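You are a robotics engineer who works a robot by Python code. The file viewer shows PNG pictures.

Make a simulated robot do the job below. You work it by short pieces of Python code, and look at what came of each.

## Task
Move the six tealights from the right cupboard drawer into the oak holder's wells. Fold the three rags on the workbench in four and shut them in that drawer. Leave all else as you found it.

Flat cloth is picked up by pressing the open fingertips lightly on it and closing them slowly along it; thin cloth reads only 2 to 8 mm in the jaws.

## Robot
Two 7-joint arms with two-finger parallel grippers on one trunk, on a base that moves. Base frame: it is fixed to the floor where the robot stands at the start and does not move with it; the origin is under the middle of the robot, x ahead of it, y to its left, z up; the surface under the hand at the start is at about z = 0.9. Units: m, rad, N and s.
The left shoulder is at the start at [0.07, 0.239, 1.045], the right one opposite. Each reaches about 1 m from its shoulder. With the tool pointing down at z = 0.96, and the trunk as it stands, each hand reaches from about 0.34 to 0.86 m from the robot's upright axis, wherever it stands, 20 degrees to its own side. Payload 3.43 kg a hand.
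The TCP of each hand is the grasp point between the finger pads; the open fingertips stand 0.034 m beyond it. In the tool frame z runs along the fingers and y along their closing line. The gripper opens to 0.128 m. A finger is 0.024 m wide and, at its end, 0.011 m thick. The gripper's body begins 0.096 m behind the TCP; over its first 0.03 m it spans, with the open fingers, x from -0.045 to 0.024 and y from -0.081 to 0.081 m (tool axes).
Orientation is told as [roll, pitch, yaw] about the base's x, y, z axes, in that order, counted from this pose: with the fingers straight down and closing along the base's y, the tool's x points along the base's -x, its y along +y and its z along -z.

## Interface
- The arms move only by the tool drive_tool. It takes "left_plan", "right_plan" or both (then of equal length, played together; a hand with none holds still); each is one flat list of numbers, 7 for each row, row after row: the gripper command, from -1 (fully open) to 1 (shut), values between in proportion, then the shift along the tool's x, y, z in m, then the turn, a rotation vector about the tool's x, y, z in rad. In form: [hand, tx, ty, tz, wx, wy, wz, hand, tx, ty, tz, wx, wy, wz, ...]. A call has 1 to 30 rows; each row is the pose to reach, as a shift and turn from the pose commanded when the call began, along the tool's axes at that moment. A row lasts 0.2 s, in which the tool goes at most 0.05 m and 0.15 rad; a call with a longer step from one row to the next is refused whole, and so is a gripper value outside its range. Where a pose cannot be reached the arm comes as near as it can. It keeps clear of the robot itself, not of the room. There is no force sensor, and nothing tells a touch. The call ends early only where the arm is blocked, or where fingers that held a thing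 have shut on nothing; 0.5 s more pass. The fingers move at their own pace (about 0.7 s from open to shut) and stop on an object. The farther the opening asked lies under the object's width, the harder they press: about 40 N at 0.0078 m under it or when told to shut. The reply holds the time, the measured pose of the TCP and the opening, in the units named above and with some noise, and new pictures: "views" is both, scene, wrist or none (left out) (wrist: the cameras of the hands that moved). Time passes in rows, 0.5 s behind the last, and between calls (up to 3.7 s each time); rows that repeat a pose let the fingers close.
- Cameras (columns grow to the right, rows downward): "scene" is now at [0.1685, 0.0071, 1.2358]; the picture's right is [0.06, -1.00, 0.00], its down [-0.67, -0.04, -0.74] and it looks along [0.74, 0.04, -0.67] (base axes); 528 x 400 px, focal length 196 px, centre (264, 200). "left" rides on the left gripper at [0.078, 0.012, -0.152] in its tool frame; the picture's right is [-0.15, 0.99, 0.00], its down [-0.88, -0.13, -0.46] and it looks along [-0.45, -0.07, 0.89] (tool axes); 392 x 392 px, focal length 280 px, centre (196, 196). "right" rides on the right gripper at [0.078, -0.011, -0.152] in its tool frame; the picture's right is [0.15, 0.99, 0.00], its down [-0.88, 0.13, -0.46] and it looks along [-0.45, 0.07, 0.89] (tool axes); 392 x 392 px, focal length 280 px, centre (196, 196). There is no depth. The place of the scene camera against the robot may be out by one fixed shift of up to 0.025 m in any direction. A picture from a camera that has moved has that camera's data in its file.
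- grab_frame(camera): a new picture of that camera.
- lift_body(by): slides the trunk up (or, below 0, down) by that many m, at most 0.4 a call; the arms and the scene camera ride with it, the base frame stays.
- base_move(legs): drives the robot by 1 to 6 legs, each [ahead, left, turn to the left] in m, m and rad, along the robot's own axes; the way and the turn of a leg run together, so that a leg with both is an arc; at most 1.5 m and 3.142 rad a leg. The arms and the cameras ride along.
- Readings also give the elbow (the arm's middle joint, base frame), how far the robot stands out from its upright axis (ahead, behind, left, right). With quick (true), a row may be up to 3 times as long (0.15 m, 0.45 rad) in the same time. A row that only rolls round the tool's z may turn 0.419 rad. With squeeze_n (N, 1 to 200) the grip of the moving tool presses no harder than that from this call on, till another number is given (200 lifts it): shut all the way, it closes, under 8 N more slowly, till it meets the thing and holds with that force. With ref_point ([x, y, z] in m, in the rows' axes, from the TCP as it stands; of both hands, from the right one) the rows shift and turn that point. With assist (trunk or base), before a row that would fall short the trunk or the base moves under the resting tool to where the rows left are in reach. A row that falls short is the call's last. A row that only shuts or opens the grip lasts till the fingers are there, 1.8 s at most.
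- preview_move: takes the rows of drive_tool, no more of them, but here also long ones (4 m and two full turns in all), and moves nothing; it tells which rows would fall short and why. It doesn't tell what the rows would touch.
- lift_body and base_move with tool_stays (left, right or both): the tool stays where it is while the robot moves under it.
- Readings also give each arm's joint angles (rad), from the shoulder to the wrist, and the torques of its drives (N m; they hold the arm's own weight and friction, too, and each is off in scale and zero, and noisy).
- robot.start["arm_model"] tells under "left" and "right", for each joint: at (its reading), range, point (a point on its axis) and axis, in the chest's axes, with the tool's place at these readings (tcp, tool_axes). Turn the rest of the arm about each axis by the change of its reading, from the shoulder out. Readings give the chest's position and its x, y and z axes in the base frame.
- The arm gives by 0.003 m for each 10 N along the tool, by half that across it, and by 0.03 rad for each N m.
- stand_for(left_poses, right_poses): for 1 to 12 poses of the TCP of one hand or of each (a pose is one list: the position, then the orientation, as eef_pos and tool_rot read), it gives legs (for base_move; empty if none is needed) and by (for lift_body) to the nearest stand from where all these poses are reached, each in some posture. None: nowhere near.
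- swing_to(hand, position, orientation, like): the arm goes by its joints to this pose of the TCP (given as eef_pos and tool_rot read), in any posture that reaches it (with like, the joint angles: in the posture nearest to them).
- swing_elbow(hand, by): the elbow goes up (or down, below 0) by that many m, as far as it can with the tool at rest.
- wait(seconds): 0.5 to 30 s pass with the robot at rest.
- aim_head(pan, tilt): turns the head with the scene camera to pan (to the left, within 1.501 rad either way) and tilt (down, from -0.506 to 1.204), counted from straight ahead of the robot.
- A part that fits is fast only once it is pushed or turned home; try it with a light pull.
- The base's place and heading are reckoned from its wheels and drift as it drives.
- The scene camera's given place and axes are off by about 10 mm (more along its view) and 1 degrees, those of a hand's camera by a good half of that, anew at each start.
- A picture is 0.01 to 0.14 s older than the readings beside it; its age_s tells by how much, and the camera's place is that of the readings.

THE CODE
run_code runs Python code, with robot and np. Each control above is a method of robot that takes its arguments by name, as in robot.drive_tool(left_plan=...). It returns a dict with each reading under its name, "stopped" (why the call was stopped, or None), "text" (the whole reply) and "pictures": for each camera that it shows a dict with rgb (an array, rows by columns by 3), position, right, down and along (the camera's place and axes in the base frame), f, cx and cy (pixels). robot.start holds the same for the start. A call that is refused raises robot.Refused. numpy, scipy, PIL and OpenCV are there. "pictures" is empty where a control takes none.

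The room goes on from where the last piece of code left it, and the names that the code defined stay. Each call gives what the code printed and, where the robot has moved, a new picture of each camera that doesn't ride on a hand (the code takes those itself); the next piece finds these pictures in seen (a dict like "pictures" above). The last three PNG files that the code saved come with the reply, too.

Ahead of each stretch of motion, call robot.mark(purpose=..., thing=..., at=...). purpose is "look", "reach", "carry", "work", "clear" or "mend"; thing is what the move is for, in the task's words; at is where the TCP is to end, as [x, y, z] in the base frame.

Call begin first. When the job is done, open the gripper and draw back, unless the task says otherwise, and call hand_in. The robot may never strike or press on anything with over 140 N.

Request:
begin()

```text
The code runs in /workdir/runs/start0.
time_s: 0.0
left_eef_pos: [0.4555, 0.256, 0.9559]
left_tool_rot: [0.0, 0.002, 0.0]
left_finger_gap: 0.128
left_joint angles: [1.887, 0.942, -1.499, 2.213, 1.916, -1.717, 1.302]
left_joint torques: [17.24, -5.01, 9.31, -1.04, -0.37, 0.23, 0.07]
left_elbow: [0.334, 0.567, 1.134]
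right_eef_pos: [0.51, -0.1117, 0.9415]
right_tool_rot: [0.0, 0.002, 0.0]
right_finger_gap: 0.128
right_joint angles: [1.785, 0.562, -1.461, 2.004, -1.312, 1.695, -1.674]
right_joint torques: [19.35, -4.47, 11.28, -1.63, -0.17, -0.06, 0.44]
right_elbow: [0.44, -0.44, 1.129]
trunk travel left (down, up): [-0.525, 0.415]
robot x, y, heading: [0.0009, -0.0012, -0.004]
stands out: [0.56, 0.3, 0.64, 0.51]
chest position: [0.0041, 0.0006, 1.0448]
chest axes: [[1.0, 0.0, -0.0039], [0.0, 1.0, -0.0006], [0.0039, 0.0006, 1.0]]
head pan, tilt: [0.056, 0.726]
at 0 s; pictures: scene
```

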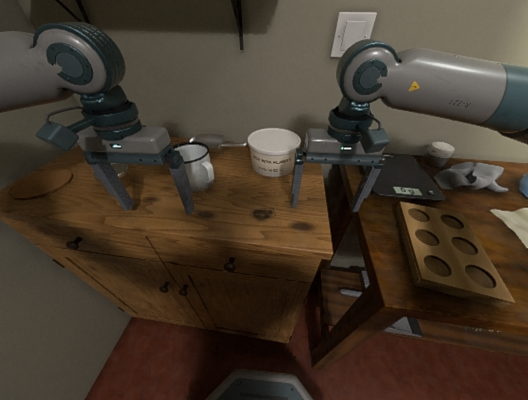

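```python
import numpy as np, json
from PIL import Image
print(robot.start.keys())
for k,v in robot.start.items():
    if k not in('pictures','text'): print(k, v)
def save(p,name,s=3,crop=None):
    im=Image.fromarray(np.asarray(p['rgb']).astype(np.uint8))
    if crop: im=im.crop(crop)
    im=im.resize((int(im.width*s),int(im.height*s)),Image.LANCZOS); im.save(name)
p=robot.start['pictures']['scene']
print({k:v for k,v in p.items() if k!='rgb'})
save(p,'s0.png',3)
r=robot.grab_frame(camera='left'); save(r['pictures']['left'],'l0.png',2)
r=robot.grab_frame(camera='right'); save(r['pictures']['right'],'r0.png',2)
print(r['text'])
```

```text
dict_keys(['stopped', 'text', 'time_s', 'left_eef_pos', 'left_tool_rot', 'left_finger_gap', 'left_joint angles', 'left_joint torques', 'left_elbow', 'right_eef_pos', 'right_tool_rot', 'right_finger_gap', 'right_joint angles', 'right_joint torques', 'right_elbow', 'trunk travel left (down, up)', 'robot x, y, heading', 'stands out', 'chest position', 'chest axes', 'head pan, tilt', 'pictures', 'arm_model'])
stopped None
time_s 0.0
left_eef_pos [0.4555, 0.256, 0.9559]
left_tool_rot [0.0, 0.002, 0.0]
left_finger_gap 0.128
left_joint angles [1.887, 0.942, -1.499, 2.213, 1.916, -1.717, 1.302]
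left_joint torques [17.24, -5.01, 9.31, -1.04, -0.37, 0.23, 0.07]
left_elbow [0.334, 0.567, 1.134]
right_eef_pos [0.51, -0.1117, 0.9415]
right_tool_rot [0.0, 0.002, 0.0]
right_finger_gap 0.128
right_joint angles [1.785, 0.562, -1.461, 2.004, -1.312, 1.695, -1.674]
right_joint torques [19.35, -4.47, 11.28, -1.63, -0.17, -0.06, 0.44]
right_elbow [0.44, -0.44, 1.129]
trunk travel left (down, up) [-0.525, 0.415]
robot x, y, heading [0.0009, -0.0012, -0.004]
stands out [0.56, 0.3, 0.64, 0.51]
chest position [0.0041, 0.0006, 1.0448]
chest axes [[1.0, 0.0, -0.0039], [0.0, 1.0, -0.0006], [0.0039, 0.0006, 1.0]]
head pan, tilt [0.056, 0.726]
arm_model {'left': {'at': [1.88722, 0.94213, -1.49924, 2.2122, 1.9162, -1.71671, 1.30219], 'range': [[-1.15192, 2.96706], [-0.40143, 2.56563], [-2.56563, 2.56563], [0.03491, 2.51327], [-2.86234, 2.86234], [-2.00713, 2.00713], [-3.00197, 3.00197]], 'point': [[0.0659, 0.1627, 0.0007], [0.0659, 0.2388, 0.0008], [0.1377, 0.3427, 0.0246], [0.3293, 0.5661, 0.0908], [0.3866, 0.473, 0.1177], [0.4464, 0.2547, 0.1513], [0.4468, 0.2547, 0.0963]], 'axis': [[0.0, -1.0, -0.0006], [-0.3149, -0.0006, 0.9491], [-0.5581, -0.8087, -0.1857], [0.369, -0.0415, -0.9285], [-0.2615, 0.954, -0.1466], [-0.9641, -0.2653, -0.0066], [-0.0067, -0.0006, 1.0]], 'slides': [False, False, False, False, False, False, False], 'tcp': [0.448, 0.2548, -0.0847], 'tool_axes': [[-1.0, 0.0, -0.0067], [0.0, 1.0, 0.0006], [0.0067, 0.0006, -1.0]]}, 'right': {'at': [1.78512, 0.562, -1.46014, 2.00399, -1.31249, 1.69524, -1.67325], 'range': [[-1.15192, 2.96706], [-0.40143, 2.56563], [-2.56563, 2.56563], [0.03491, 2.51327], [-2.86234, 2.86234], [-2.00713, 2.00713], [-3.00197, 3.00197]], 'point': [[0.0659, -0.1639, 0.0005], [0.0659, -0.2401, 0.0005], [0.1721, -0.3086, 0.024], [0.436, -0.441, 0.0861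], [0.4781, -0.3389, 0.1081], [0.5011, -0.113, 0.1368], [0.5015, -0.113, 0.0818]], 'axis': [[0.0, -1.0, -0.0006], [0.2164, 0.0006, -0.9763], [0.8262, -0.533, 0.1828], [-0.2726, -0.0941, 0.9575], [0.1008, 0.9869, 0.1257], [-0.9947, 0.1024, -0.0063], [0.0064, 0.0008, -1.0]], 'slides': [False, False, False, False, False, False, False], 'tcp': [0.5026, -0.1128, -0.0992], 'tool_axes': [[-1.0, 0.0001, -0.0064], [0.0001, 1.0, 0.0008], [0.0064, 0.0008, -1.0]]}}
{'position': array([0.1685, 0.0071, 1.2358]), 'right': array([ 5.500e-02, -9.985e-01,  4.000e-04]), 'down': array([-0.666, -0.037, -0.745]), 'along': array([ 0.7439,  0.0407, -0.6671]), 'f': 196.2, 'cx': 264.0, 'cy': 200.0, 'age_s': 0.117}
taken
at 0 s; pictures: s0.png, l0.png, r0.png
```

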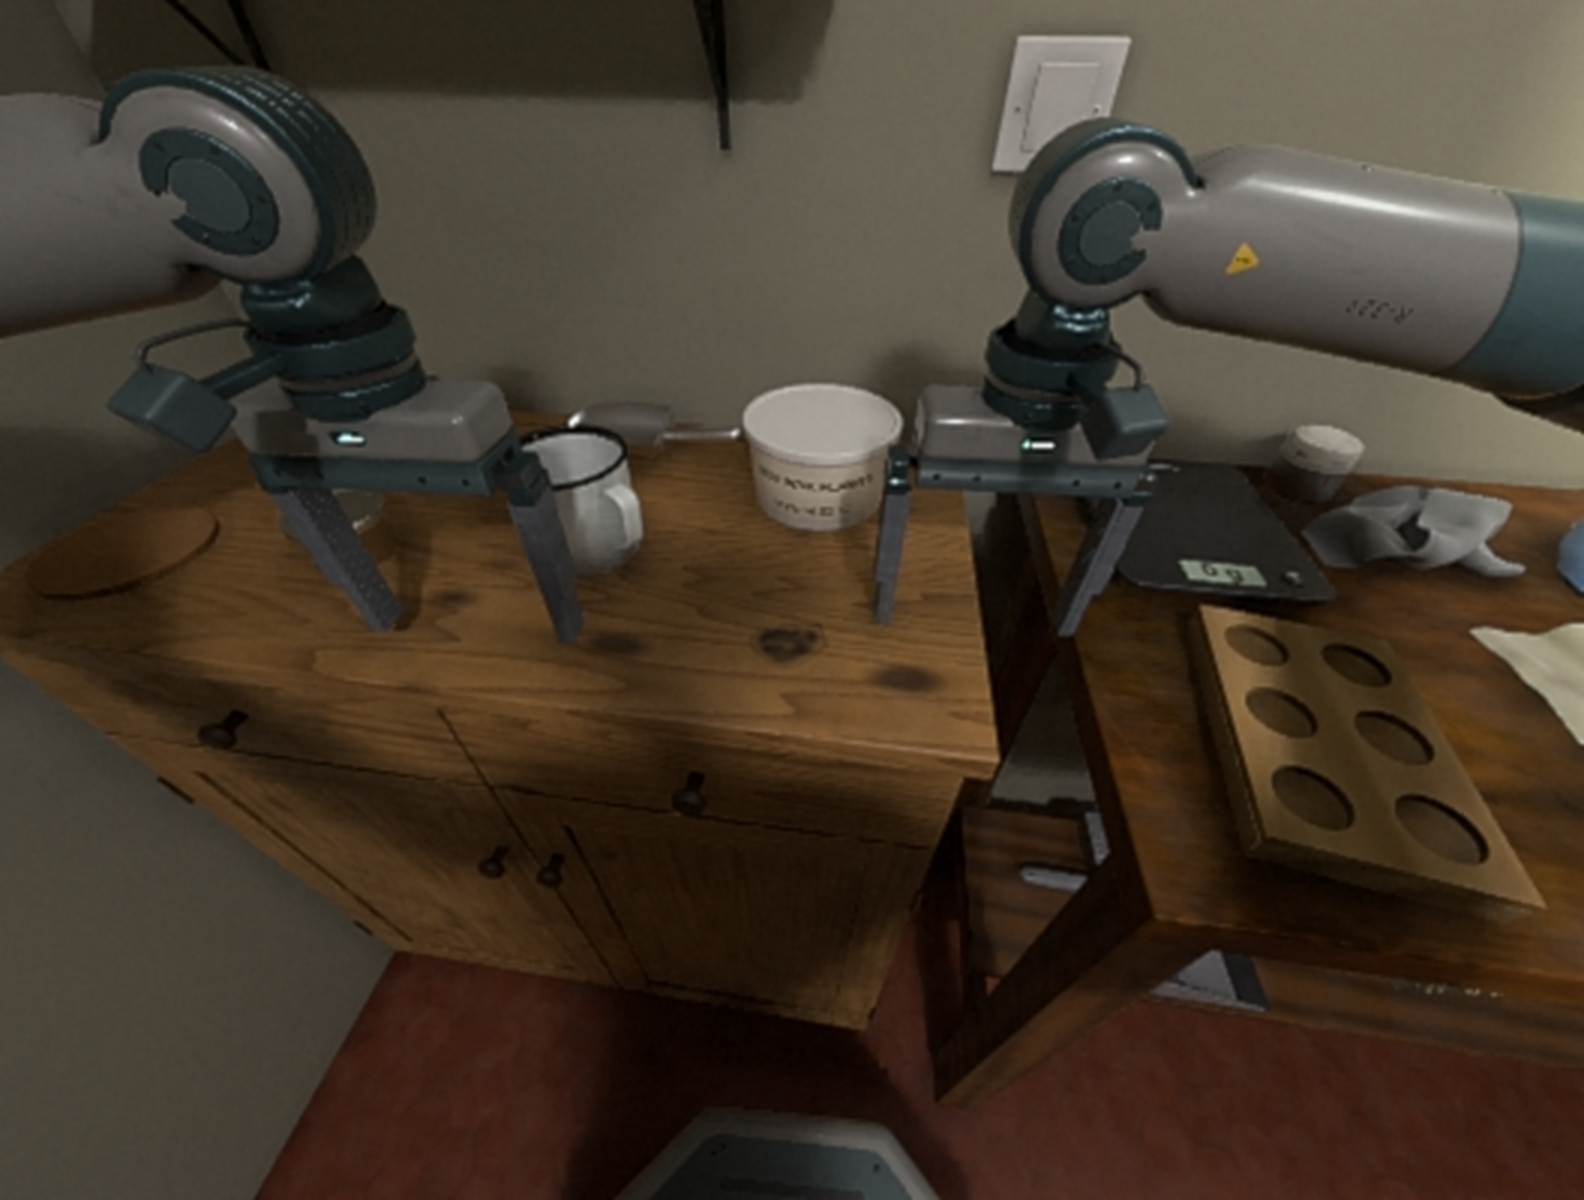

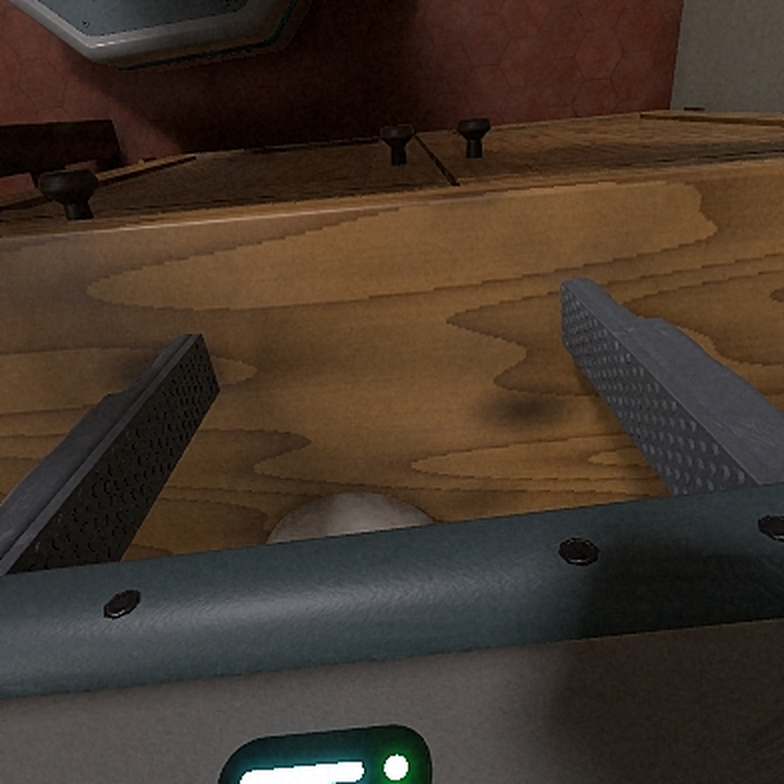

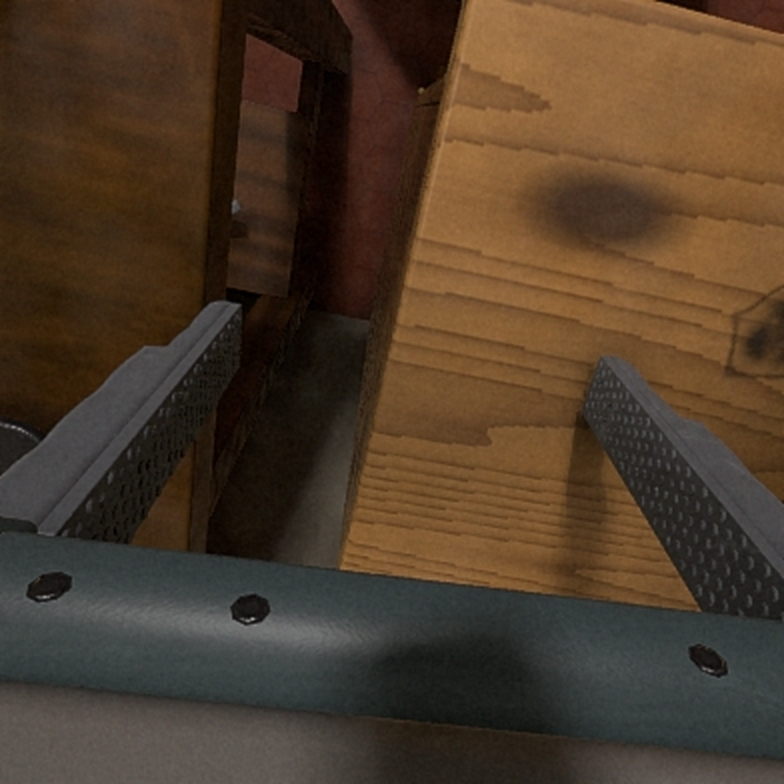

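```python
from scipy.spatial.transform import Rotation as Rot
import cv2
np.set_printoptions(precision=4,suppress=True,linewidth=160)
def ray(p,u,v):
    d=np.array(p['along'])+(u-p['cx'])/p['f']*np.array(p['right'])+(v-p['cy'])/p['f']*np.array(p['down'])
    return np.array(p['position']),d/np.linalg.norm(d)
def onz(p,u,v,z):
    o,d=ray(p,u,v); return o+d*(z-o[2])/d[2]
def onx(p,u,v,x):
    o,d=ray(p,u,v); return o+d*(x-o[0])/d[0]
def proj(p,X):
    X=np.array(X)-np.array(p['position']); a=X@np.array(p['along'])
    return np.array([p['cx']+p['f']*(X@np.array(p['right']))/a,p['cy']+p['f']*(X@np.array(p['down']))/a]).T
def tri(*obs):
    A=np.zeros((3,3));b=np.zeros(3);rs=[]
    for p,u,v in obs:
        o,d=ray(p,u,v);M=np.eye(3)-np.outer(d,d);A+=M;b+=M@o;rs.append((o,M))
    X=np.linalg.solve(A,b)
    return X,[round(float(np.linalg.norm(M@(X-o))),4) for o,M in rs]
P={}
P['s0']=robot.start['pictures']['scene']
P['l0']=robot.grab_frame(camera='left')['pictures']['left']
P['r0']=robot.grab_frame(camera='right')['pictures']['right']
robot.mark(purpose='look',thing='rags and holder on the workbench',at=[0.51,-0.1117,0.9415])
r=robot.aim_head(pan=-0.85,tilt=0.70)
print(r['text'])
P['s1']=r['pictures']['scene']
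save(P['s1'],'s1.png',3)
```

```text
time_s: 1.6
left_eef_pos: [0.4557, 0.2562, 0.956]
left_tool_rot: [-0.002, 0.002, 0.0]
left_finger_gap: 0.128
left_joint angles: [1.887, 0.942, -1.499, 2.211, 1.916, -1.717, 1.3]
left_joint torques: [17.36, -4.67, 9.17, -1.1, -0.37, 0.23, 0.11]
left_elbow: [0.334, 0.567, 1.134]
right_eef_pos: [0.51, -0.1115, 0.9417]
right_tool_rot: [-0.002, 0.002, 0.0]
right_finger_gap: 0.128
right_joint angles: [1.785, 0.56, -1.459, 2.002, -1.311, 1.696, -1.674]
right_joint torques: [18.62, -3.58, 11.1, -1.85, -0.15, -0.16, 0.42]
right_elbow: [0.441, -0.44, 1.13]
trunk travel left (down, up): [-0.525, 0.415]
robot x, y, heading: [0.0009, -0.0012, -0.004]
stands out: [0.56, 0.3, 0.64, 0.51]
chest position: [0.0041, 0.0006, 1.0448]
chest axes: [[1.0, 0.0, -0.0039], [0.0, 1.0, -0.0006], [0.0039, 0.0006, 1.0]]
head pan, tilt: [-0.85, 0.7]
at 2 s; pictures: scene, s1.png
```

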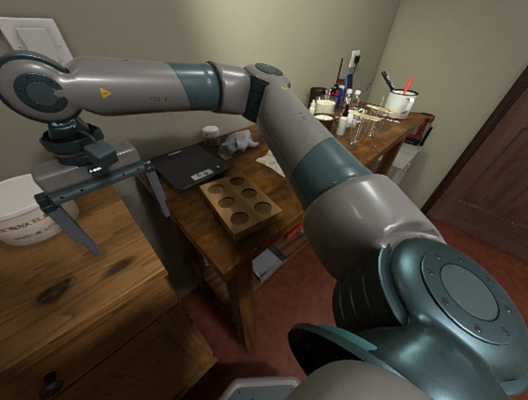

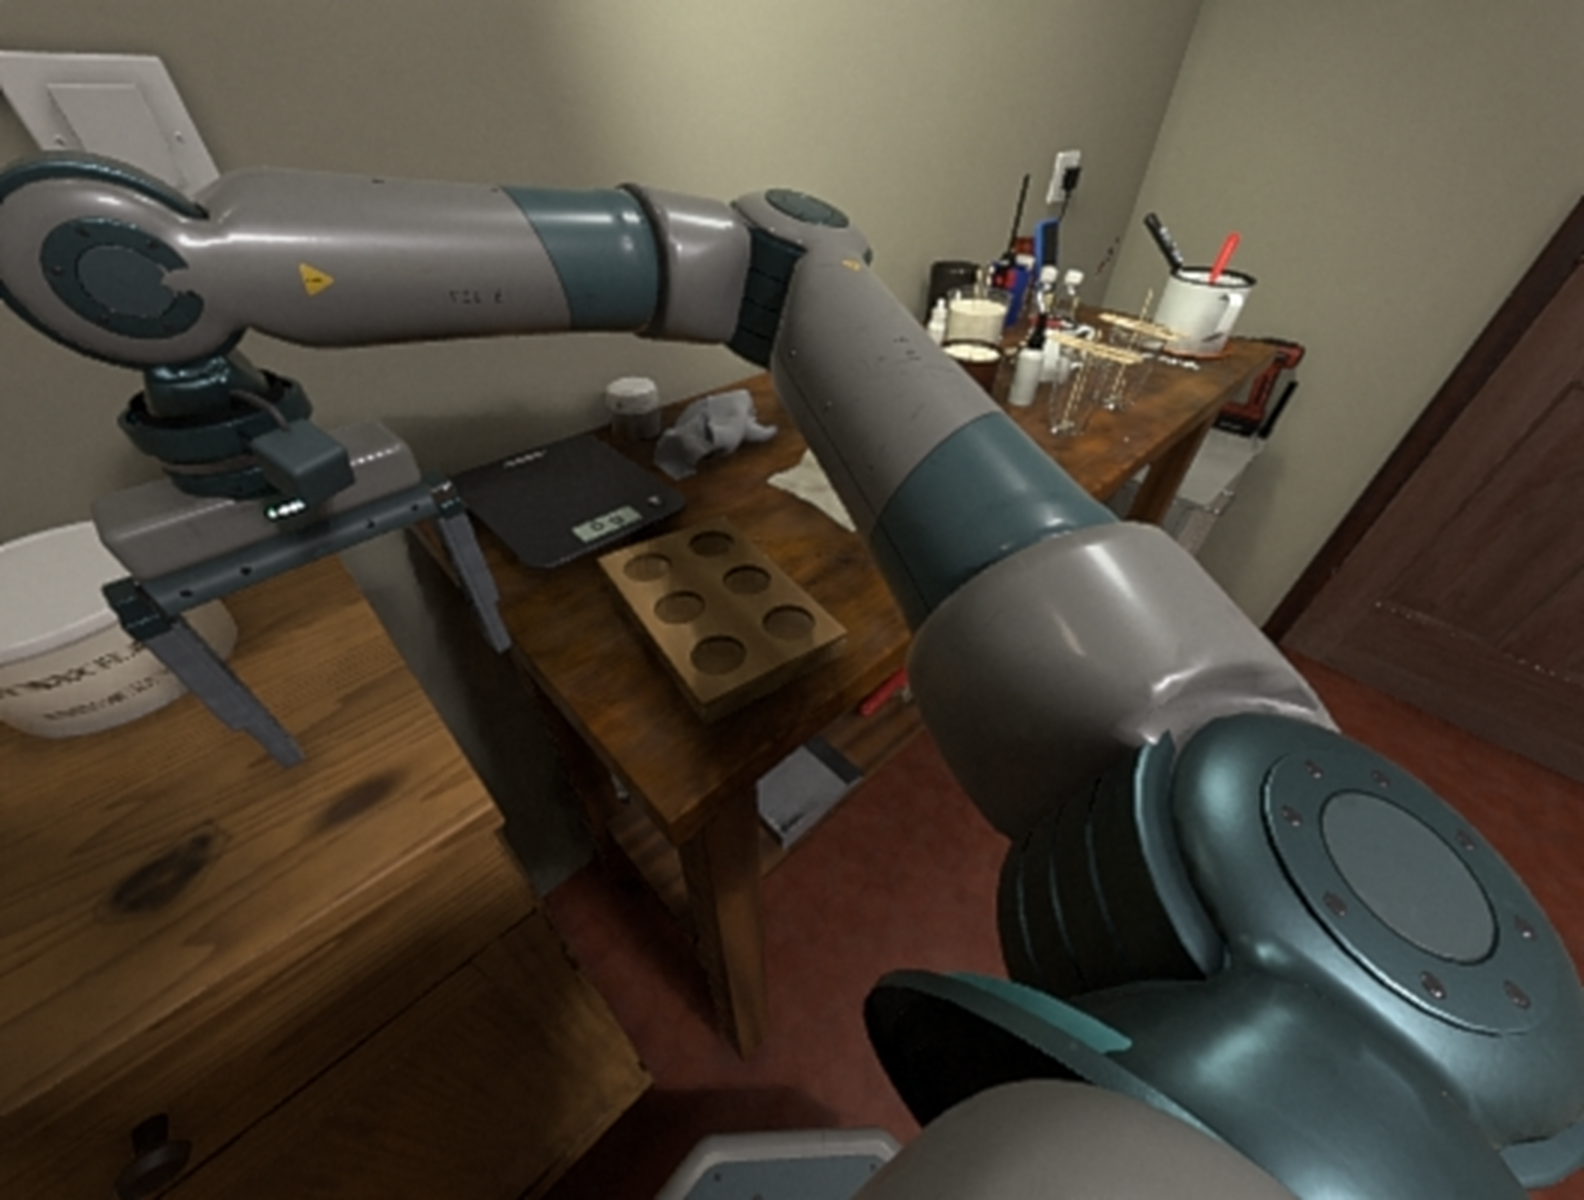

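```python
for k in P: print(k,{a:b for a,b in P[k].items() if a!='rgb'})
s0,s1,l0,r0=P['s0'],P['s1'],P['l0'],P['r0']
print('knob',tri((s0,690/3,799/3),(l0,68/2,183/2)))
print('knob',tri((s0,690/3,799/3),(s1,152/3,1168/3),(l0,68/2,183/2)))
print('door knob R',tri((s0,551/3,874/3),(l0,397/2,133/2)))
print('door knob L',tri((s0,492/3,866/3),(l0,474/2,126/2)))
print('dark knot',tri((s0,905/3,680/3),(r0,600/2,208/2)),tri((s0,905/3,680/3),(s1,355/3,803/3),(r0,600/2,208/2)))
print('dark knot2',tri((s0,615/3,645/3),(l0,180/2,370/2)))
print('dark knot3',tri((s0,450/3,600/3),(l0,520/2,412/2)))
for z in (0.88,0.9):
  print(z,'corner',onz(s0,998/3,762/3,z),onz(s1,500/3,812/3,z), 'left front',onz(s0,440/3,690/3,z),onz(s0,10/3,640/3,z),'back right',onz(s0,965/3,490/3,z))
for z in (0.75,0.8,0.85,0.9):
  print(z,'bench corner',onz(s0,1155/3,920/3,z),onz(s1,675/3,822/3,z),'holder',onz(s0,1262/3,840/3,z),onz(s1,703/3,707/3,z))
print('floor: cupboard',onz(s0,865/3,1028/3,0),onz(s0,395/3,952/3,0),'bench leg',onz(s0,940/3,1103/3,0),onz(s1,745/3,1060/3,0),'base front',onz(s0,800/3,1110/3,0.2))
print('left wall',onz(s0,260/3,1195/3,0),'right wall',onz(s1,1262/3,640/3,0),onz(s1,1580/3,780/3,0))
```

```text
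s0 {'position': array([0.1685, 0.0071, 1.2358]), 'right': array([ 0.055 , -0.9985,  0.0004]), 'down': array([-0.666, -0.037, -0.745]), 'along': array([ 0.7439,  0.0407, -0.6671]), 'f': 196.2, 'cx': 264.0, 'cy': 200.0, 'age_s': 0.117}
l0 {'position': array([0.3778, 0.2678, 1.1082]), 'right': array([ 0.1478,  0.989 , -0.0008]), 'down': array([ 0.8802, -0.1313,  0.456 ]), 'along': array([ 0.4509, -0.0681, -0.89  ]), 'f': 280.4, 'cx': 196.0, 'cy': 196.0, 'age_s': 0.105}
r0 {'position': array([ 0.4338, -0.123 ,  1.0943]), 'right': array([-0.145 ,  0.9894, -0.0005]), 'down': array([0.8809, 0.1293, 0.4553]), 'along': array([ 0.4506,  0.0656, -0.8903]), 'f': 280.4, 'cx': 196.0, 'cy': 196.0, 'age_s': 0.111}
s1 {'position': array([ 0.1312, -0.086 ,  1.2391]), 'right': array([-0.751 , -0.6603,  0.0033]), 'down': array([-0.4284,  0.4834, -0.7635]), 'along': array([ 0.5025, -0.5747, -0.6458]), 'f': 196.2, 'cx': 264.0, 'cy': 200.0, 'age_s': 0.112}
knob (array([0.3934, 0.1015, 0.8183]), [0.0067, 0.0067])
knob (array([0.3964, 0.1001, 0.8205]), [0.003, 0.0077, 0.0105])
door knob R (array([0.4026, 0.2636, 0.6449]), [0.0073, 0.0073])
door knob L (array([0.405 , 0.3208, 0.6528]), [0.0061, 0.0061])
dark knot (array([ 0.4511, -0.0569,  0.9116]), [0.0028, 0.0028]) (array([ 0.451 , -0.0572,  0.9154]), [0.0045, 0.0029, 0.0018])
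dark knot2 (array([0.4673, 0.1636, 0.9042]), [0.0089, 0.0089])
dark knot3 (array([0.4924, 0.2971, 0.9251]), [0.0064, 0.0064])
0.88 corner [ 0.4051 -0.123   0.88  ] [ 0.4118 -0.1144  0.88  ] left front [0.4459 0.295  0.88  ] [0.4784 0.6832 0.88  ] back right [ 0.7648 -0.1587  0.88  ]
0.9 corner [ 0.3918 -0.1157  0.9   ] [ 0.3962 -0.1128  0.9   ] left front [0.4303 0.2788 0.9   ] [0.461  0.6452 0.9   ] back right [ 0.7313 -0.1493  0.9   ]
0.75 bench corner [ 0.3569 -0.2627  0.75  ] [ 0.3878 -0.2227  0.75  ] holder [ 0.4269 -0.3792  0.75  ] [ 0.4665 -0.3271  0.75  ]
0.8 bench corner [ 0.3375 -0.2349  0.8   ] [ 0.3616 -0.2087  0.8   ] holder [ 0.4003 -0.3394  0.8   ] [ 0.4322 -0.3024  0.8   ]
0.85 bench corner [ 0.3181 -0.2071  0.85  ] [ 0.3353 -0.1947  0.85  ] holder [ 0.3737 -0.2997  0.85  ] [ 0.3979 -0.2778  0.85  ]
0.9 bench corner [ 0.2987 -0.1794  0.9   ] [ 0.3091 -0.1808  0.9   ] holder [ 0.3471 -0.2599  0.9   ] [ 0.3637 -0.2531  0.9   ]
floor: cupboard [ 0.4409 -0.1054  0.    ] [0.5111 0.7756 0.    ] bench leg [ 0.3473 -0.2223  0.    ] [ 0.3582 -0.2298  0.    ] base front [0.3007 0.0032 0.2   ]
left wall [0.1867 0.7951 0.    ] right wall [-0.0939 -1.9919  0.    ] [-0.7666 -1.9426  0.    ]
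at 2 s; pictures: none, as the robot has not moved
```

```python
for nm,c in (('L',[0.4555,0.256,0.9559]),('R',[0.51,-0.1117,0.9415])):
    for s in (1,-1):
        X=np.array(c)+[0,s*0.0695,-0.034]
        print(nm,s,proj(s0,X)*3,proj(s1,X)*3, proj(l0 if nm=='L' else r0,X)*2, proj(l0 if nm=='L' else r0,X+[-0.012,-s*0.0055,0])*2)
for z in (0.89,0.9,0.91):
    a=onz(l0,0/2,238/2,z);b=onz(l0,784/2,158/2,z);print('front edge',a,b,np.arctan2((b-a)[0],(b-a)[1]))
    a=onz(r0,467/2,0/2,z);b=onz(r0,341/2,568/2,z);print('right edge',a,b,np.arctan2((b-a)[1],(b-a)[0]))
    a=onz(r0,660/2,0/2,z);b=onz(r0,784/2,38/2,z);print('front edge',a,b,np.arctan2((b-a)[0],(b-a)[1]))
for z in (0.8,0.85,0.9):
    a=onz(r0,222/2,0/2,z);b=onz(r0,190/2,550/2,z);print('bench left edge',a,b,np.arctan2((b-a)[1],(b-a)[0]))
save(s0,'a.png',8,(130,190,340,330))
save(s0,'b.png',8,(350,130,528,330))
save(l0,'c.png',6,(0,40,140,140))
```

```text
L 1 [383.8147 641.7725] [-1522.2022  1954.3915] [587.6506 323.2579] [571.7041 292.6934]
L -1 [568.3401 649.3584] [-391.1146 1254.8607] [205.1216 376.0042] [209.9806 343.9945]
R 1 [876.8169 623.7025] [303.9948 773.9031] [579.8587 371.6368] [574.9014 339.4434]
R -1 [1053.3851  630.4952] [506.5319 657.5249] [196.7183 319.4853] [212.5804 288.7457]
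front edge [0.4006 0.1122 0.89  ] [0.4155 0.4047 0.89  ] 0.05114998491771342
right edge [ 0.4026 -0.1048  0.89  ] [ 0.6362 -0.1186  0.89  ] -0.05880225438424224
front edge [ 0.3942 -0.0473  0.89  ] [ 0.3979 -0.0058  0.89  ] 0.09043661110855464
front edge [0.3995 0.1194 0.9   ] [0.4138 0.3984 0.9   ] 0.051149984917713505
right edge [ 0.4041 -0.1057  0.9   ] [ 0.6262 -0.1188  0.9   ] -0.058802254384242185
front edge [ 0.3961 -0.051   0.9   ] [ 0.3997 -0.0116  0.9   ] 0.09043661110855405
front edge [0.3985 0.1265 0.91  ] [0.4121 0.3921 0.91  ] 0.051149984917713366
right edge [ 0.4057 -0.1066  0.91  ] [ 0.6163 -0.119   0.91  ] -0.05880225438424219
front edge [ 0.3981 -0.0547  0.91  ] [ 0.4014 -0.0173  0.91  ] 0.09043661110855487
bench left edge [ 0.4043 -0.2021  0.8   ] [ 0.7239 -0.2213  0.8   ] -0.0599220248026911
bench left edge [ 0.4093 -0.1886  0.85  ] [ 0.6746 -0.2046  0.85  ] -0.05992202480269113
bench left edge [ 0.4143 -0.1752  0.9   ] [ 0.6253 -0.1879  0.9   ] -0.05992202480269098
at 2 s; pictures: a.png, b.png, c.png
```

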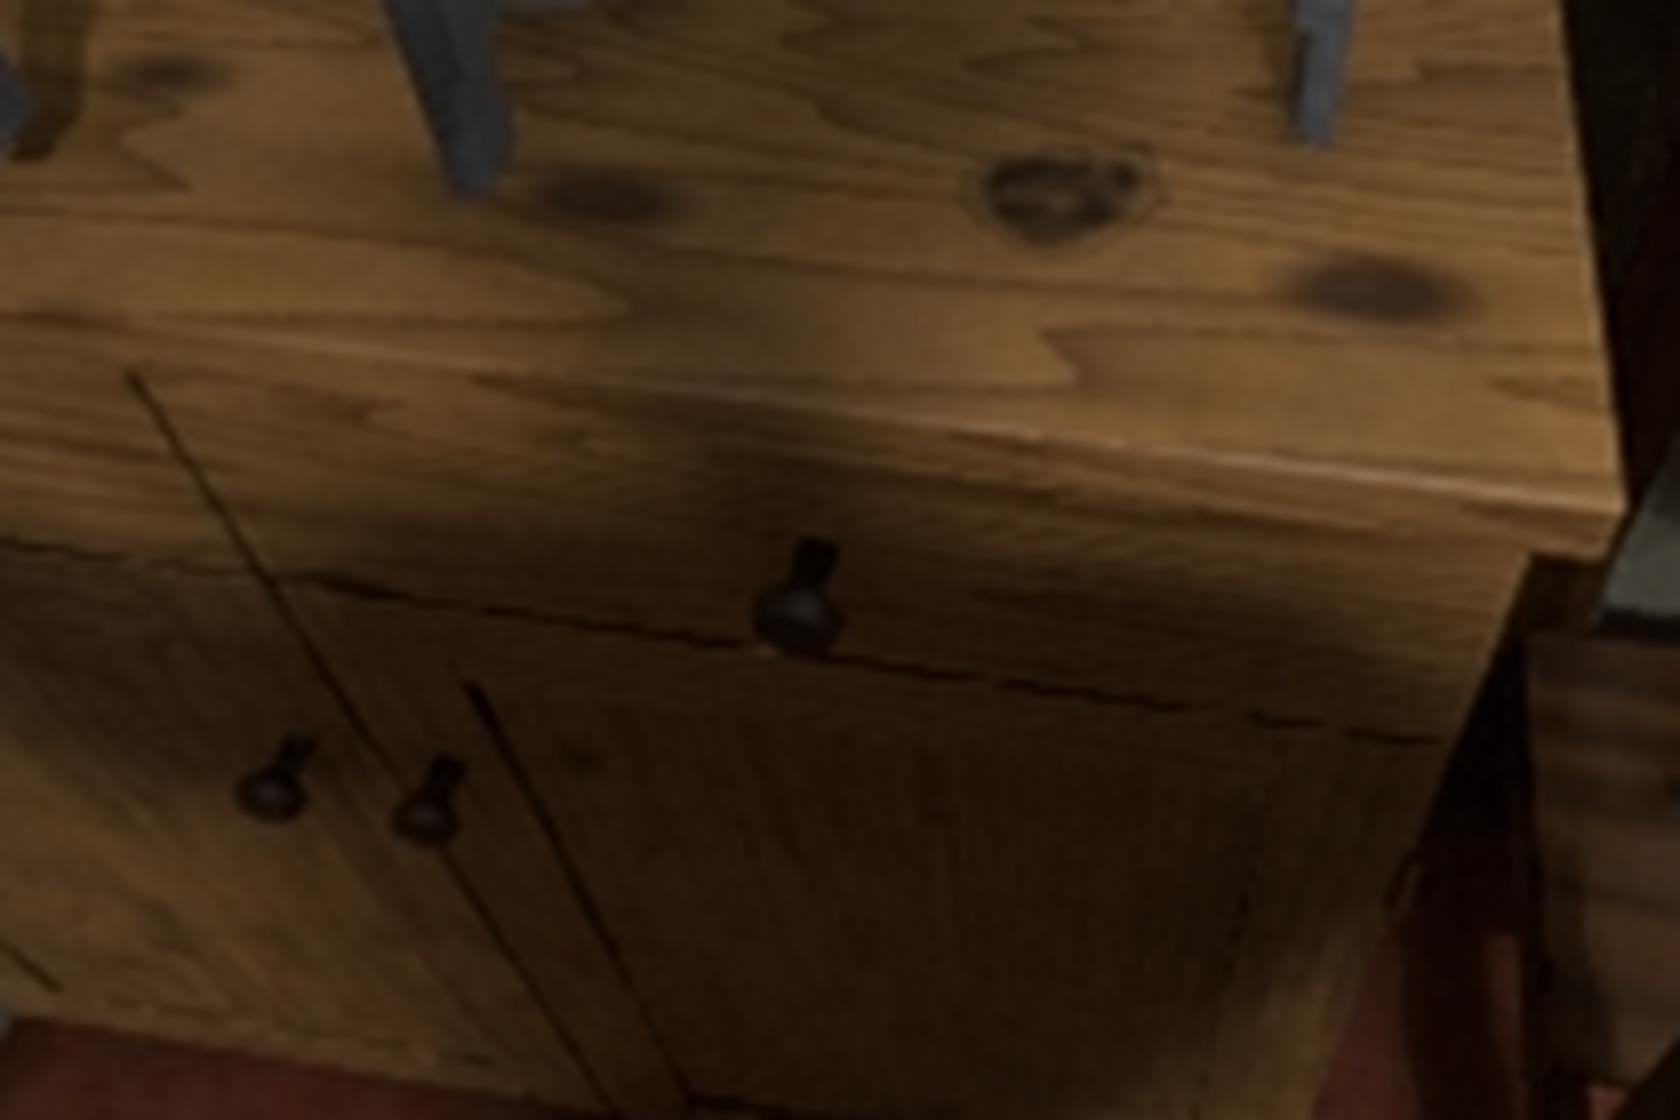

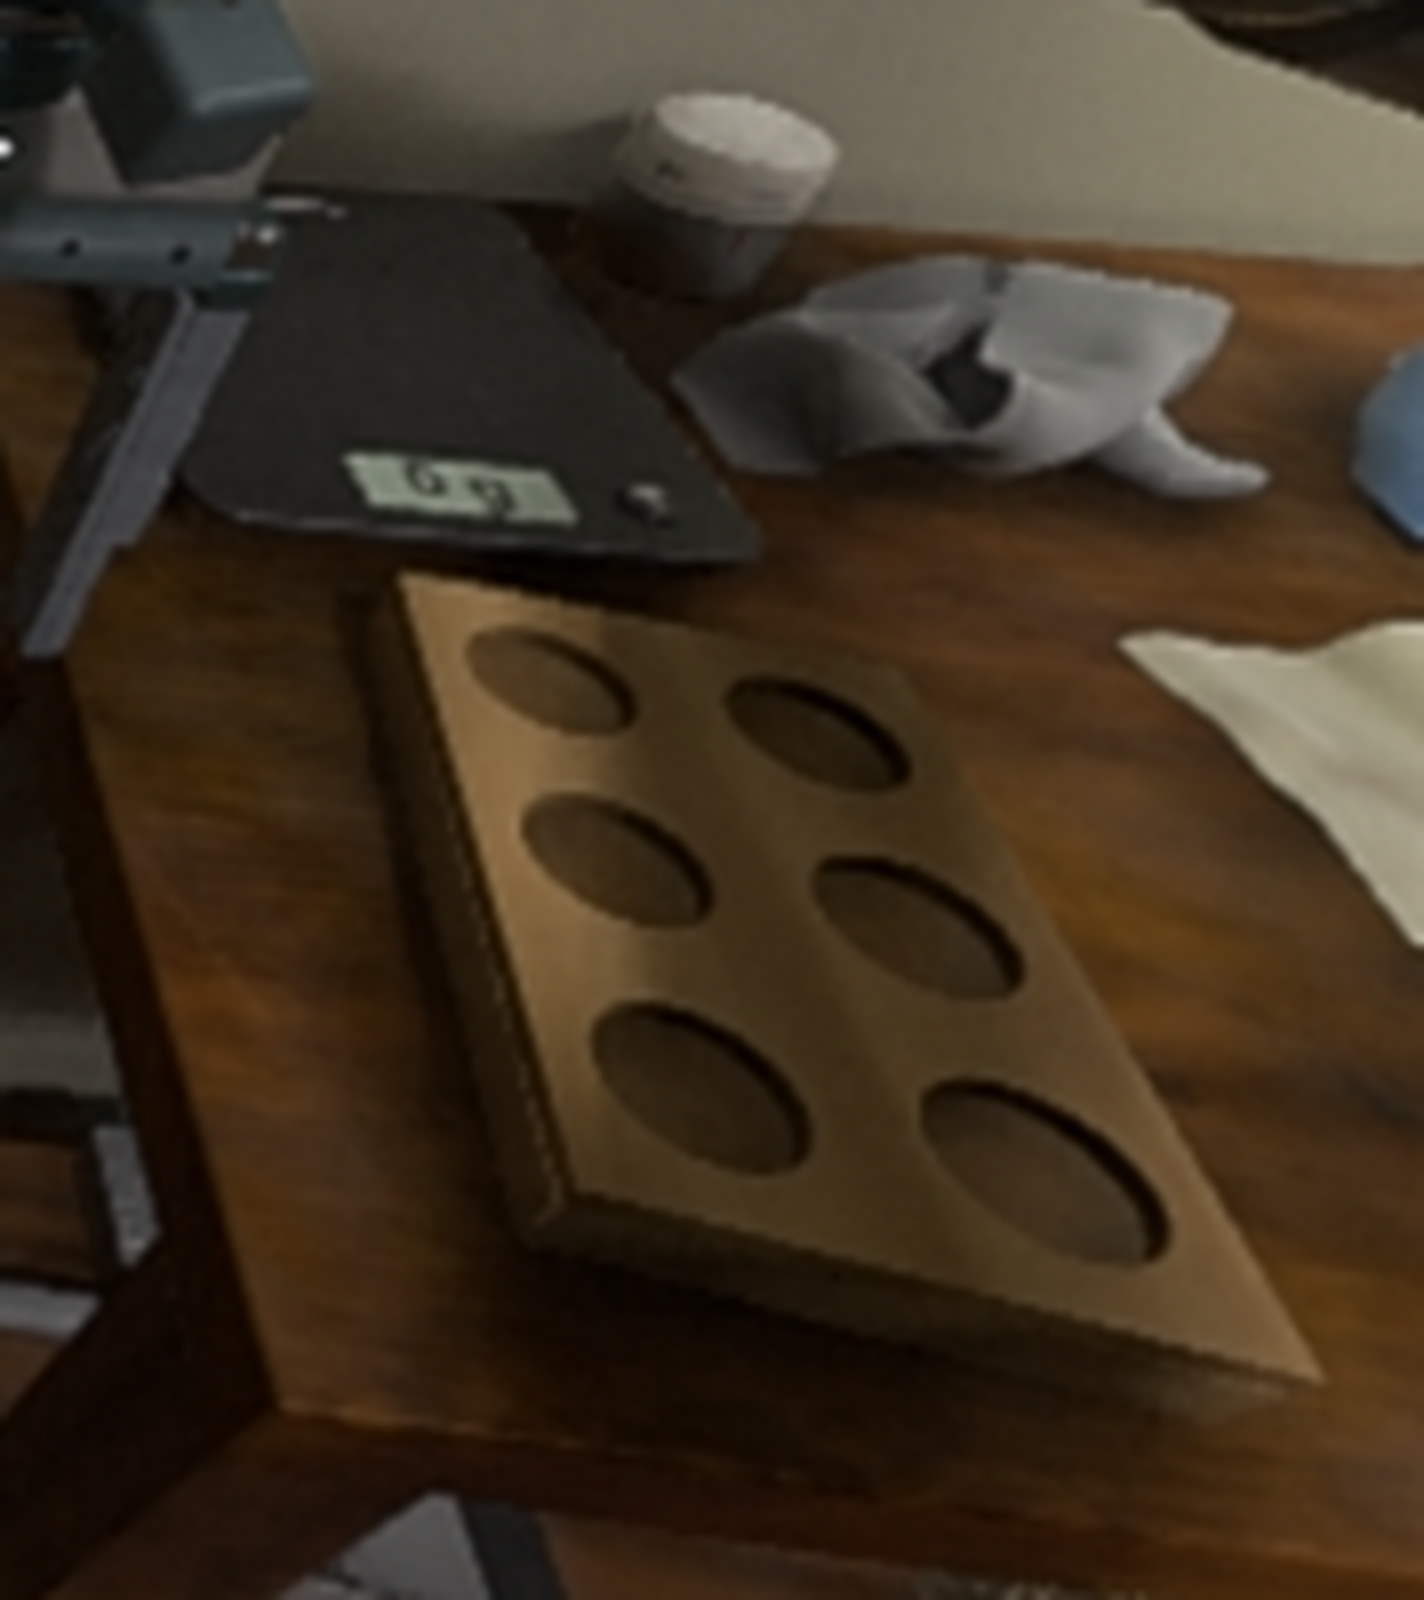

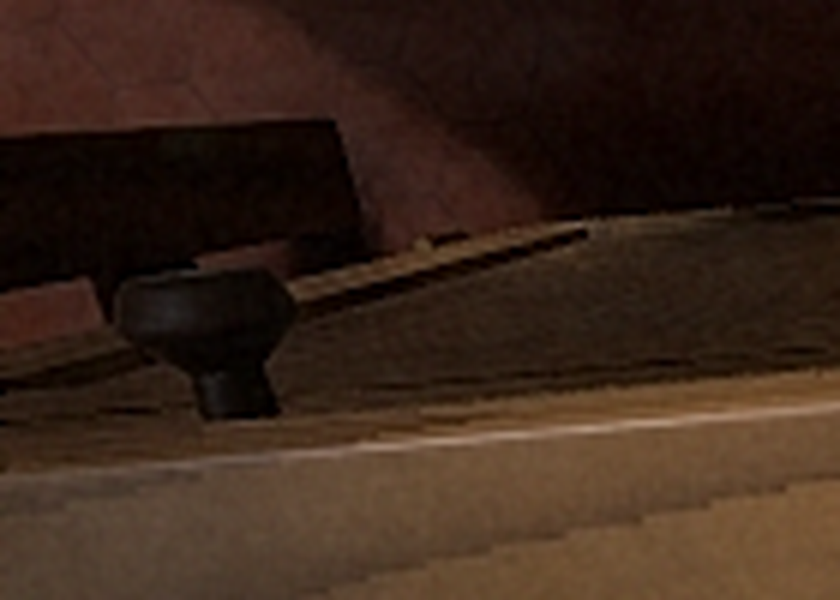

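```python
R0=np.diag([-1.,1,-1])
def RM(rpy): return Rot.from_euler('xyz',rpy).as_matrix()@R0
def RPY(R): return Rot.from_matrix(R@R0.T).as_euler('xyz')
S={'last':r}
LOG=[]
def upd(r,quiet=False):
    S['last']=r
    if not quiet:
        print('t',r['time_s'],'stopped',r['stopped'],'| base',r['robot x, y, heading'],'chest z',r['chest position'][2])
        for h in('left','right'):
            print(' ',h,r[h+'_eef_pos'],r[h+'_tool_rot'],'gap',r[h+'_finger_gap'],'q',r[h+'_joint angles'],'elb',r[h+'_elbow'])
    return r
def snap(cam,name=None):
    p=robot.grab_frame(camera=cam)['pictures'][cam]
    p=dict(p); p['cam']=cam; l=S['last']
    p['state']={k:l[k] for k in l if k not in('pictures','text')}
    if name is None: name=f'{cam[0]}_{len(P)}'
    P[name]=p
    return p
for k,c in (('s0','scene'),('l0','left'),('r0','right')):
    P[k]['cam']=c; P[k]['state']={a:robot.start[a] for a in robot.start if a not in('pictures','text','arm_model')}
P['s1']['cam']='scene'; P['s1']['state']={a:r[a] for a in r if a not in('pictures','text')}
robot.mark(purpose='reach',thing='right cupboard drawer knob',at=[0.25,0.26,1.03])
upd(robot.lift_body(by=0.08))
snap('left','l1');snap('right','r1');snap('scene','s1b')
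upd(robot.base_move(legs=[[-0.21,0.0,-0.056]]))
upd(robot.aim_head(pan=-0.12,tilt=0.72))
save(snap('scene','s2'),'a.png',3);save(snap('left','l2'),'b.png',2);save(snap('right','r2'),'c.png',2)
```

```text
t 3.3 stopped None | base [0.0009, -0.0012, -0.004] chest z 1.1247
  left [0.4562, 0.2559, 1.0353] [-0.002, 0.002, 0.0] gap 0.128 q [1.887, 0.942, -1.501, 2.211, 1.916, -1.716, 1.302] elb [0.334, 0.567, 1.214]
  right [0.5109, -0.1118, 1.0212] [-0.002, 0.004, 0.0] gap 0.128 q [1.785, 0.562, -1.463, 2.002, -1.311, 1.695, -1.676] elb [0.44, -0.44, 1.21]
t 5.7 stopped None | base [-0.2093, 0.0053, -0.055] chest z 1.1247
  left [0.2626, 0.2346, 1.0355] [-0.002, 0.004, -0.056] gap 0.128 q [1.887, 0.941, -1.499, 2.211, 1.916, -1.716, 1.302] elb [0.158, 0.552, 1.214]
  right [0.2958, -0.1355, 1.0209] [-0.002, 0.003, -0.056] gap 0.128 q [1.785, 0.562, -1.461, 2.004, -1.311, 1.695, -1.674] elb [0.207, -0.46, 1.209]
t 7.1 stopped None | base [-0.2092, 0.0053, -0.055] chest z 1.1247
  left [0.262, 0.2347, 1.0359] [-0.002, 0.002, -0.056] gap 0.128 q [1.888, 0.942, -1.499, 2.211, 1.916, -1.716, 1.302] elb [0.158, 0.552, 1.214]
  right [0.2952, -0.1354, 1.0213] [-0.002, 0.002, -0.056] gap 0.128 q [1.785, 0.562, -1.461, 2.005, -1.311, 1.695, -1.674] elb [0.207, -0.46, 1.21]
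at 7 s; pictures: scene, a.png, b.png, c.png
```

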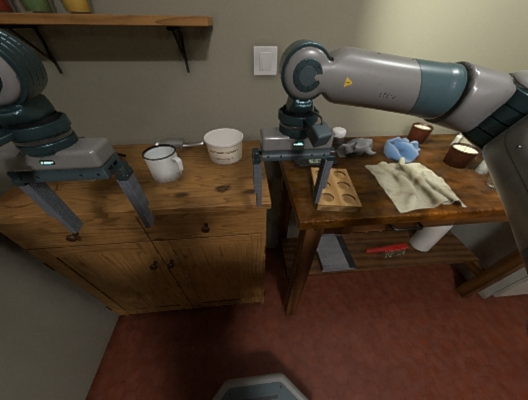

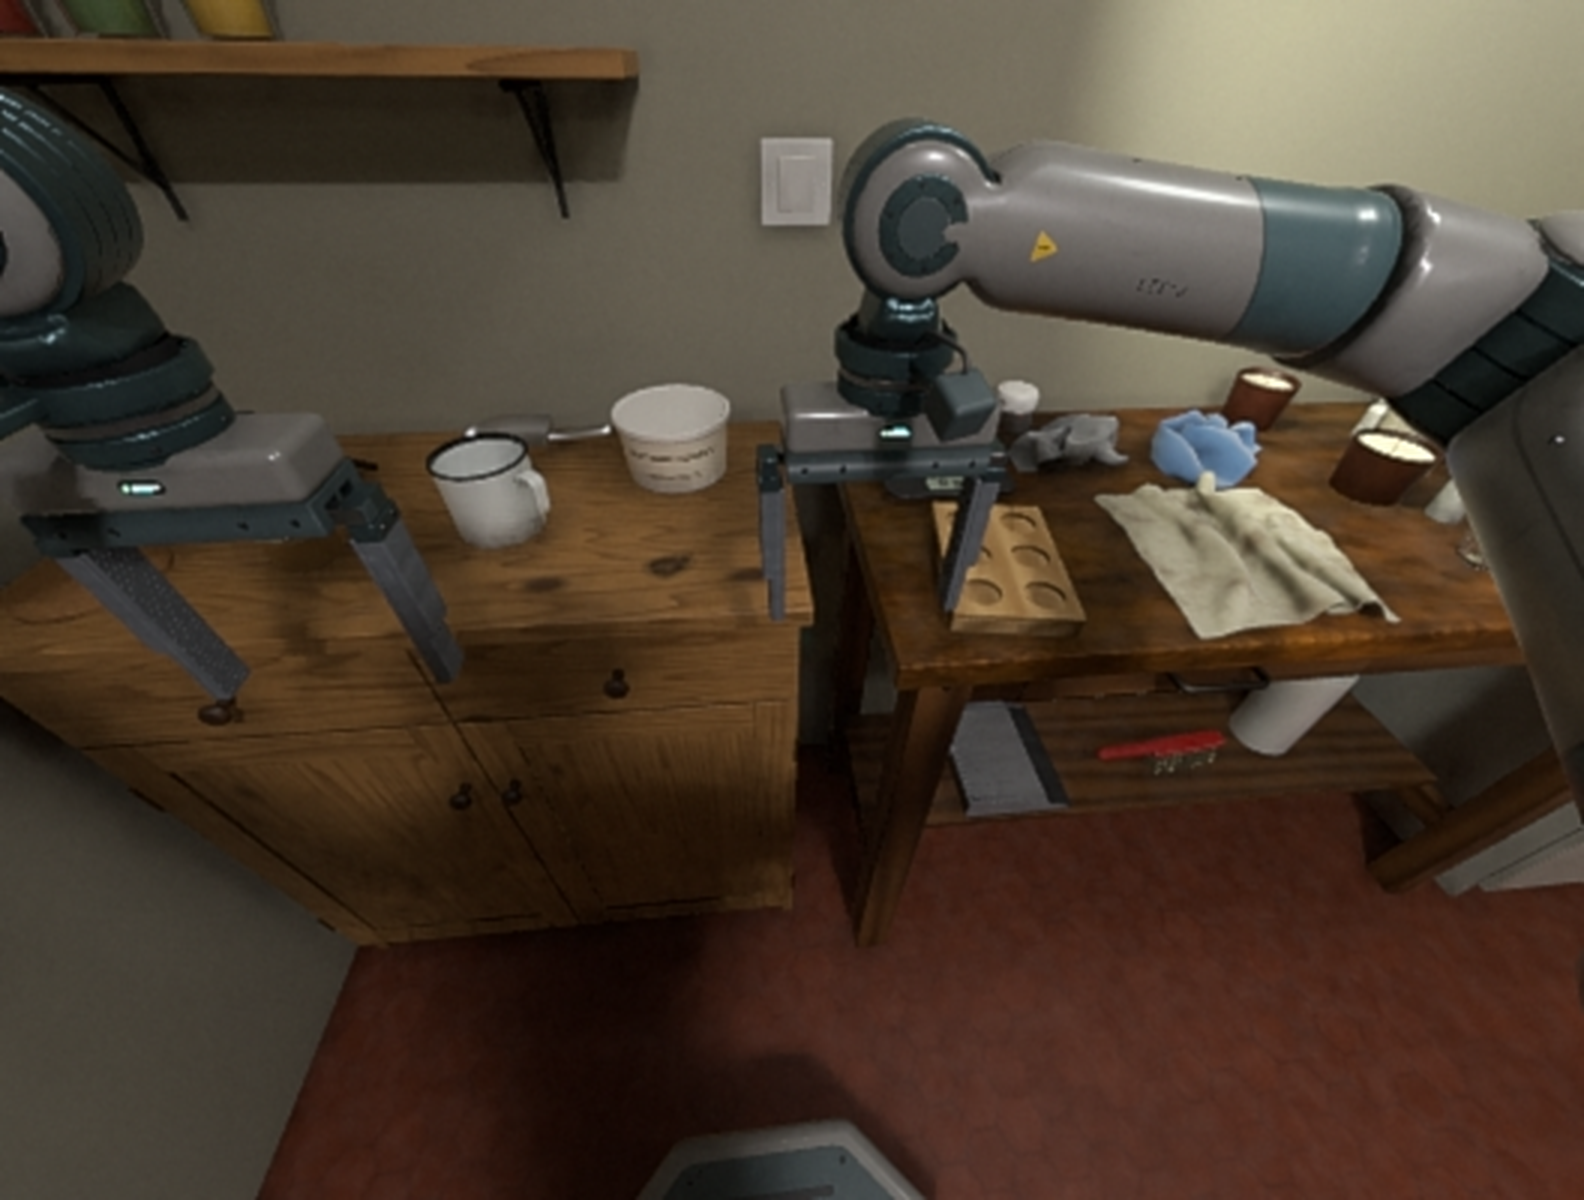

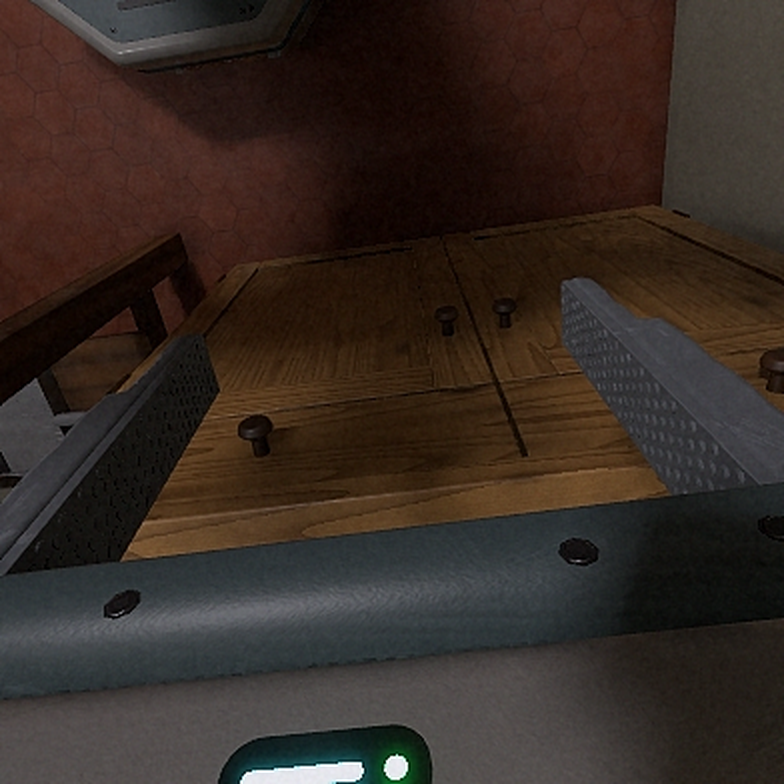

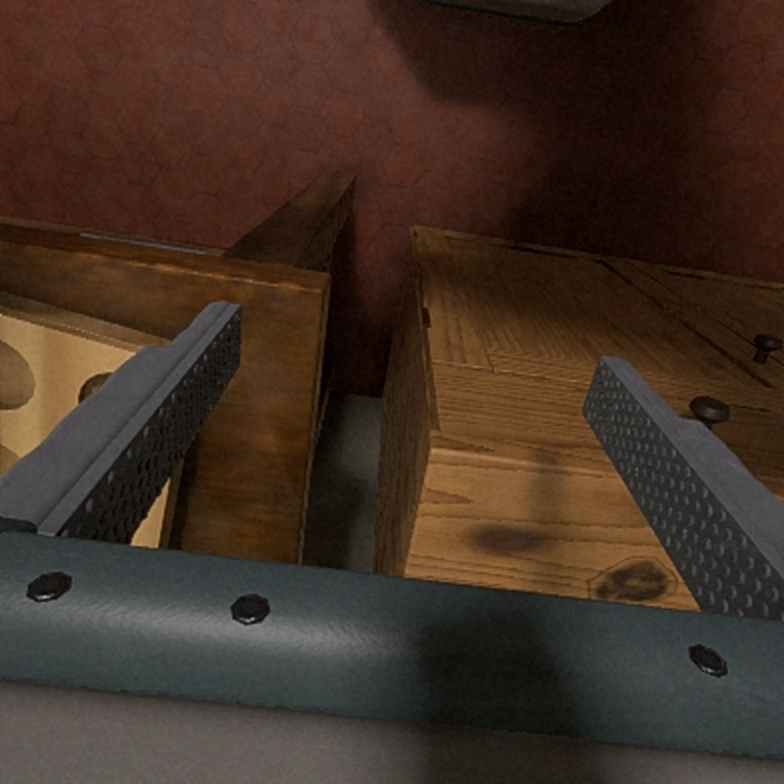

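```python
save(P['s2'],'a.png',8,(320,110,520,230))
save(P['r2'],'b.png',4); save(P['l2'],'c.png',4)
```

```text
at 7 s; pictures: a.png, b.png, c.png
```

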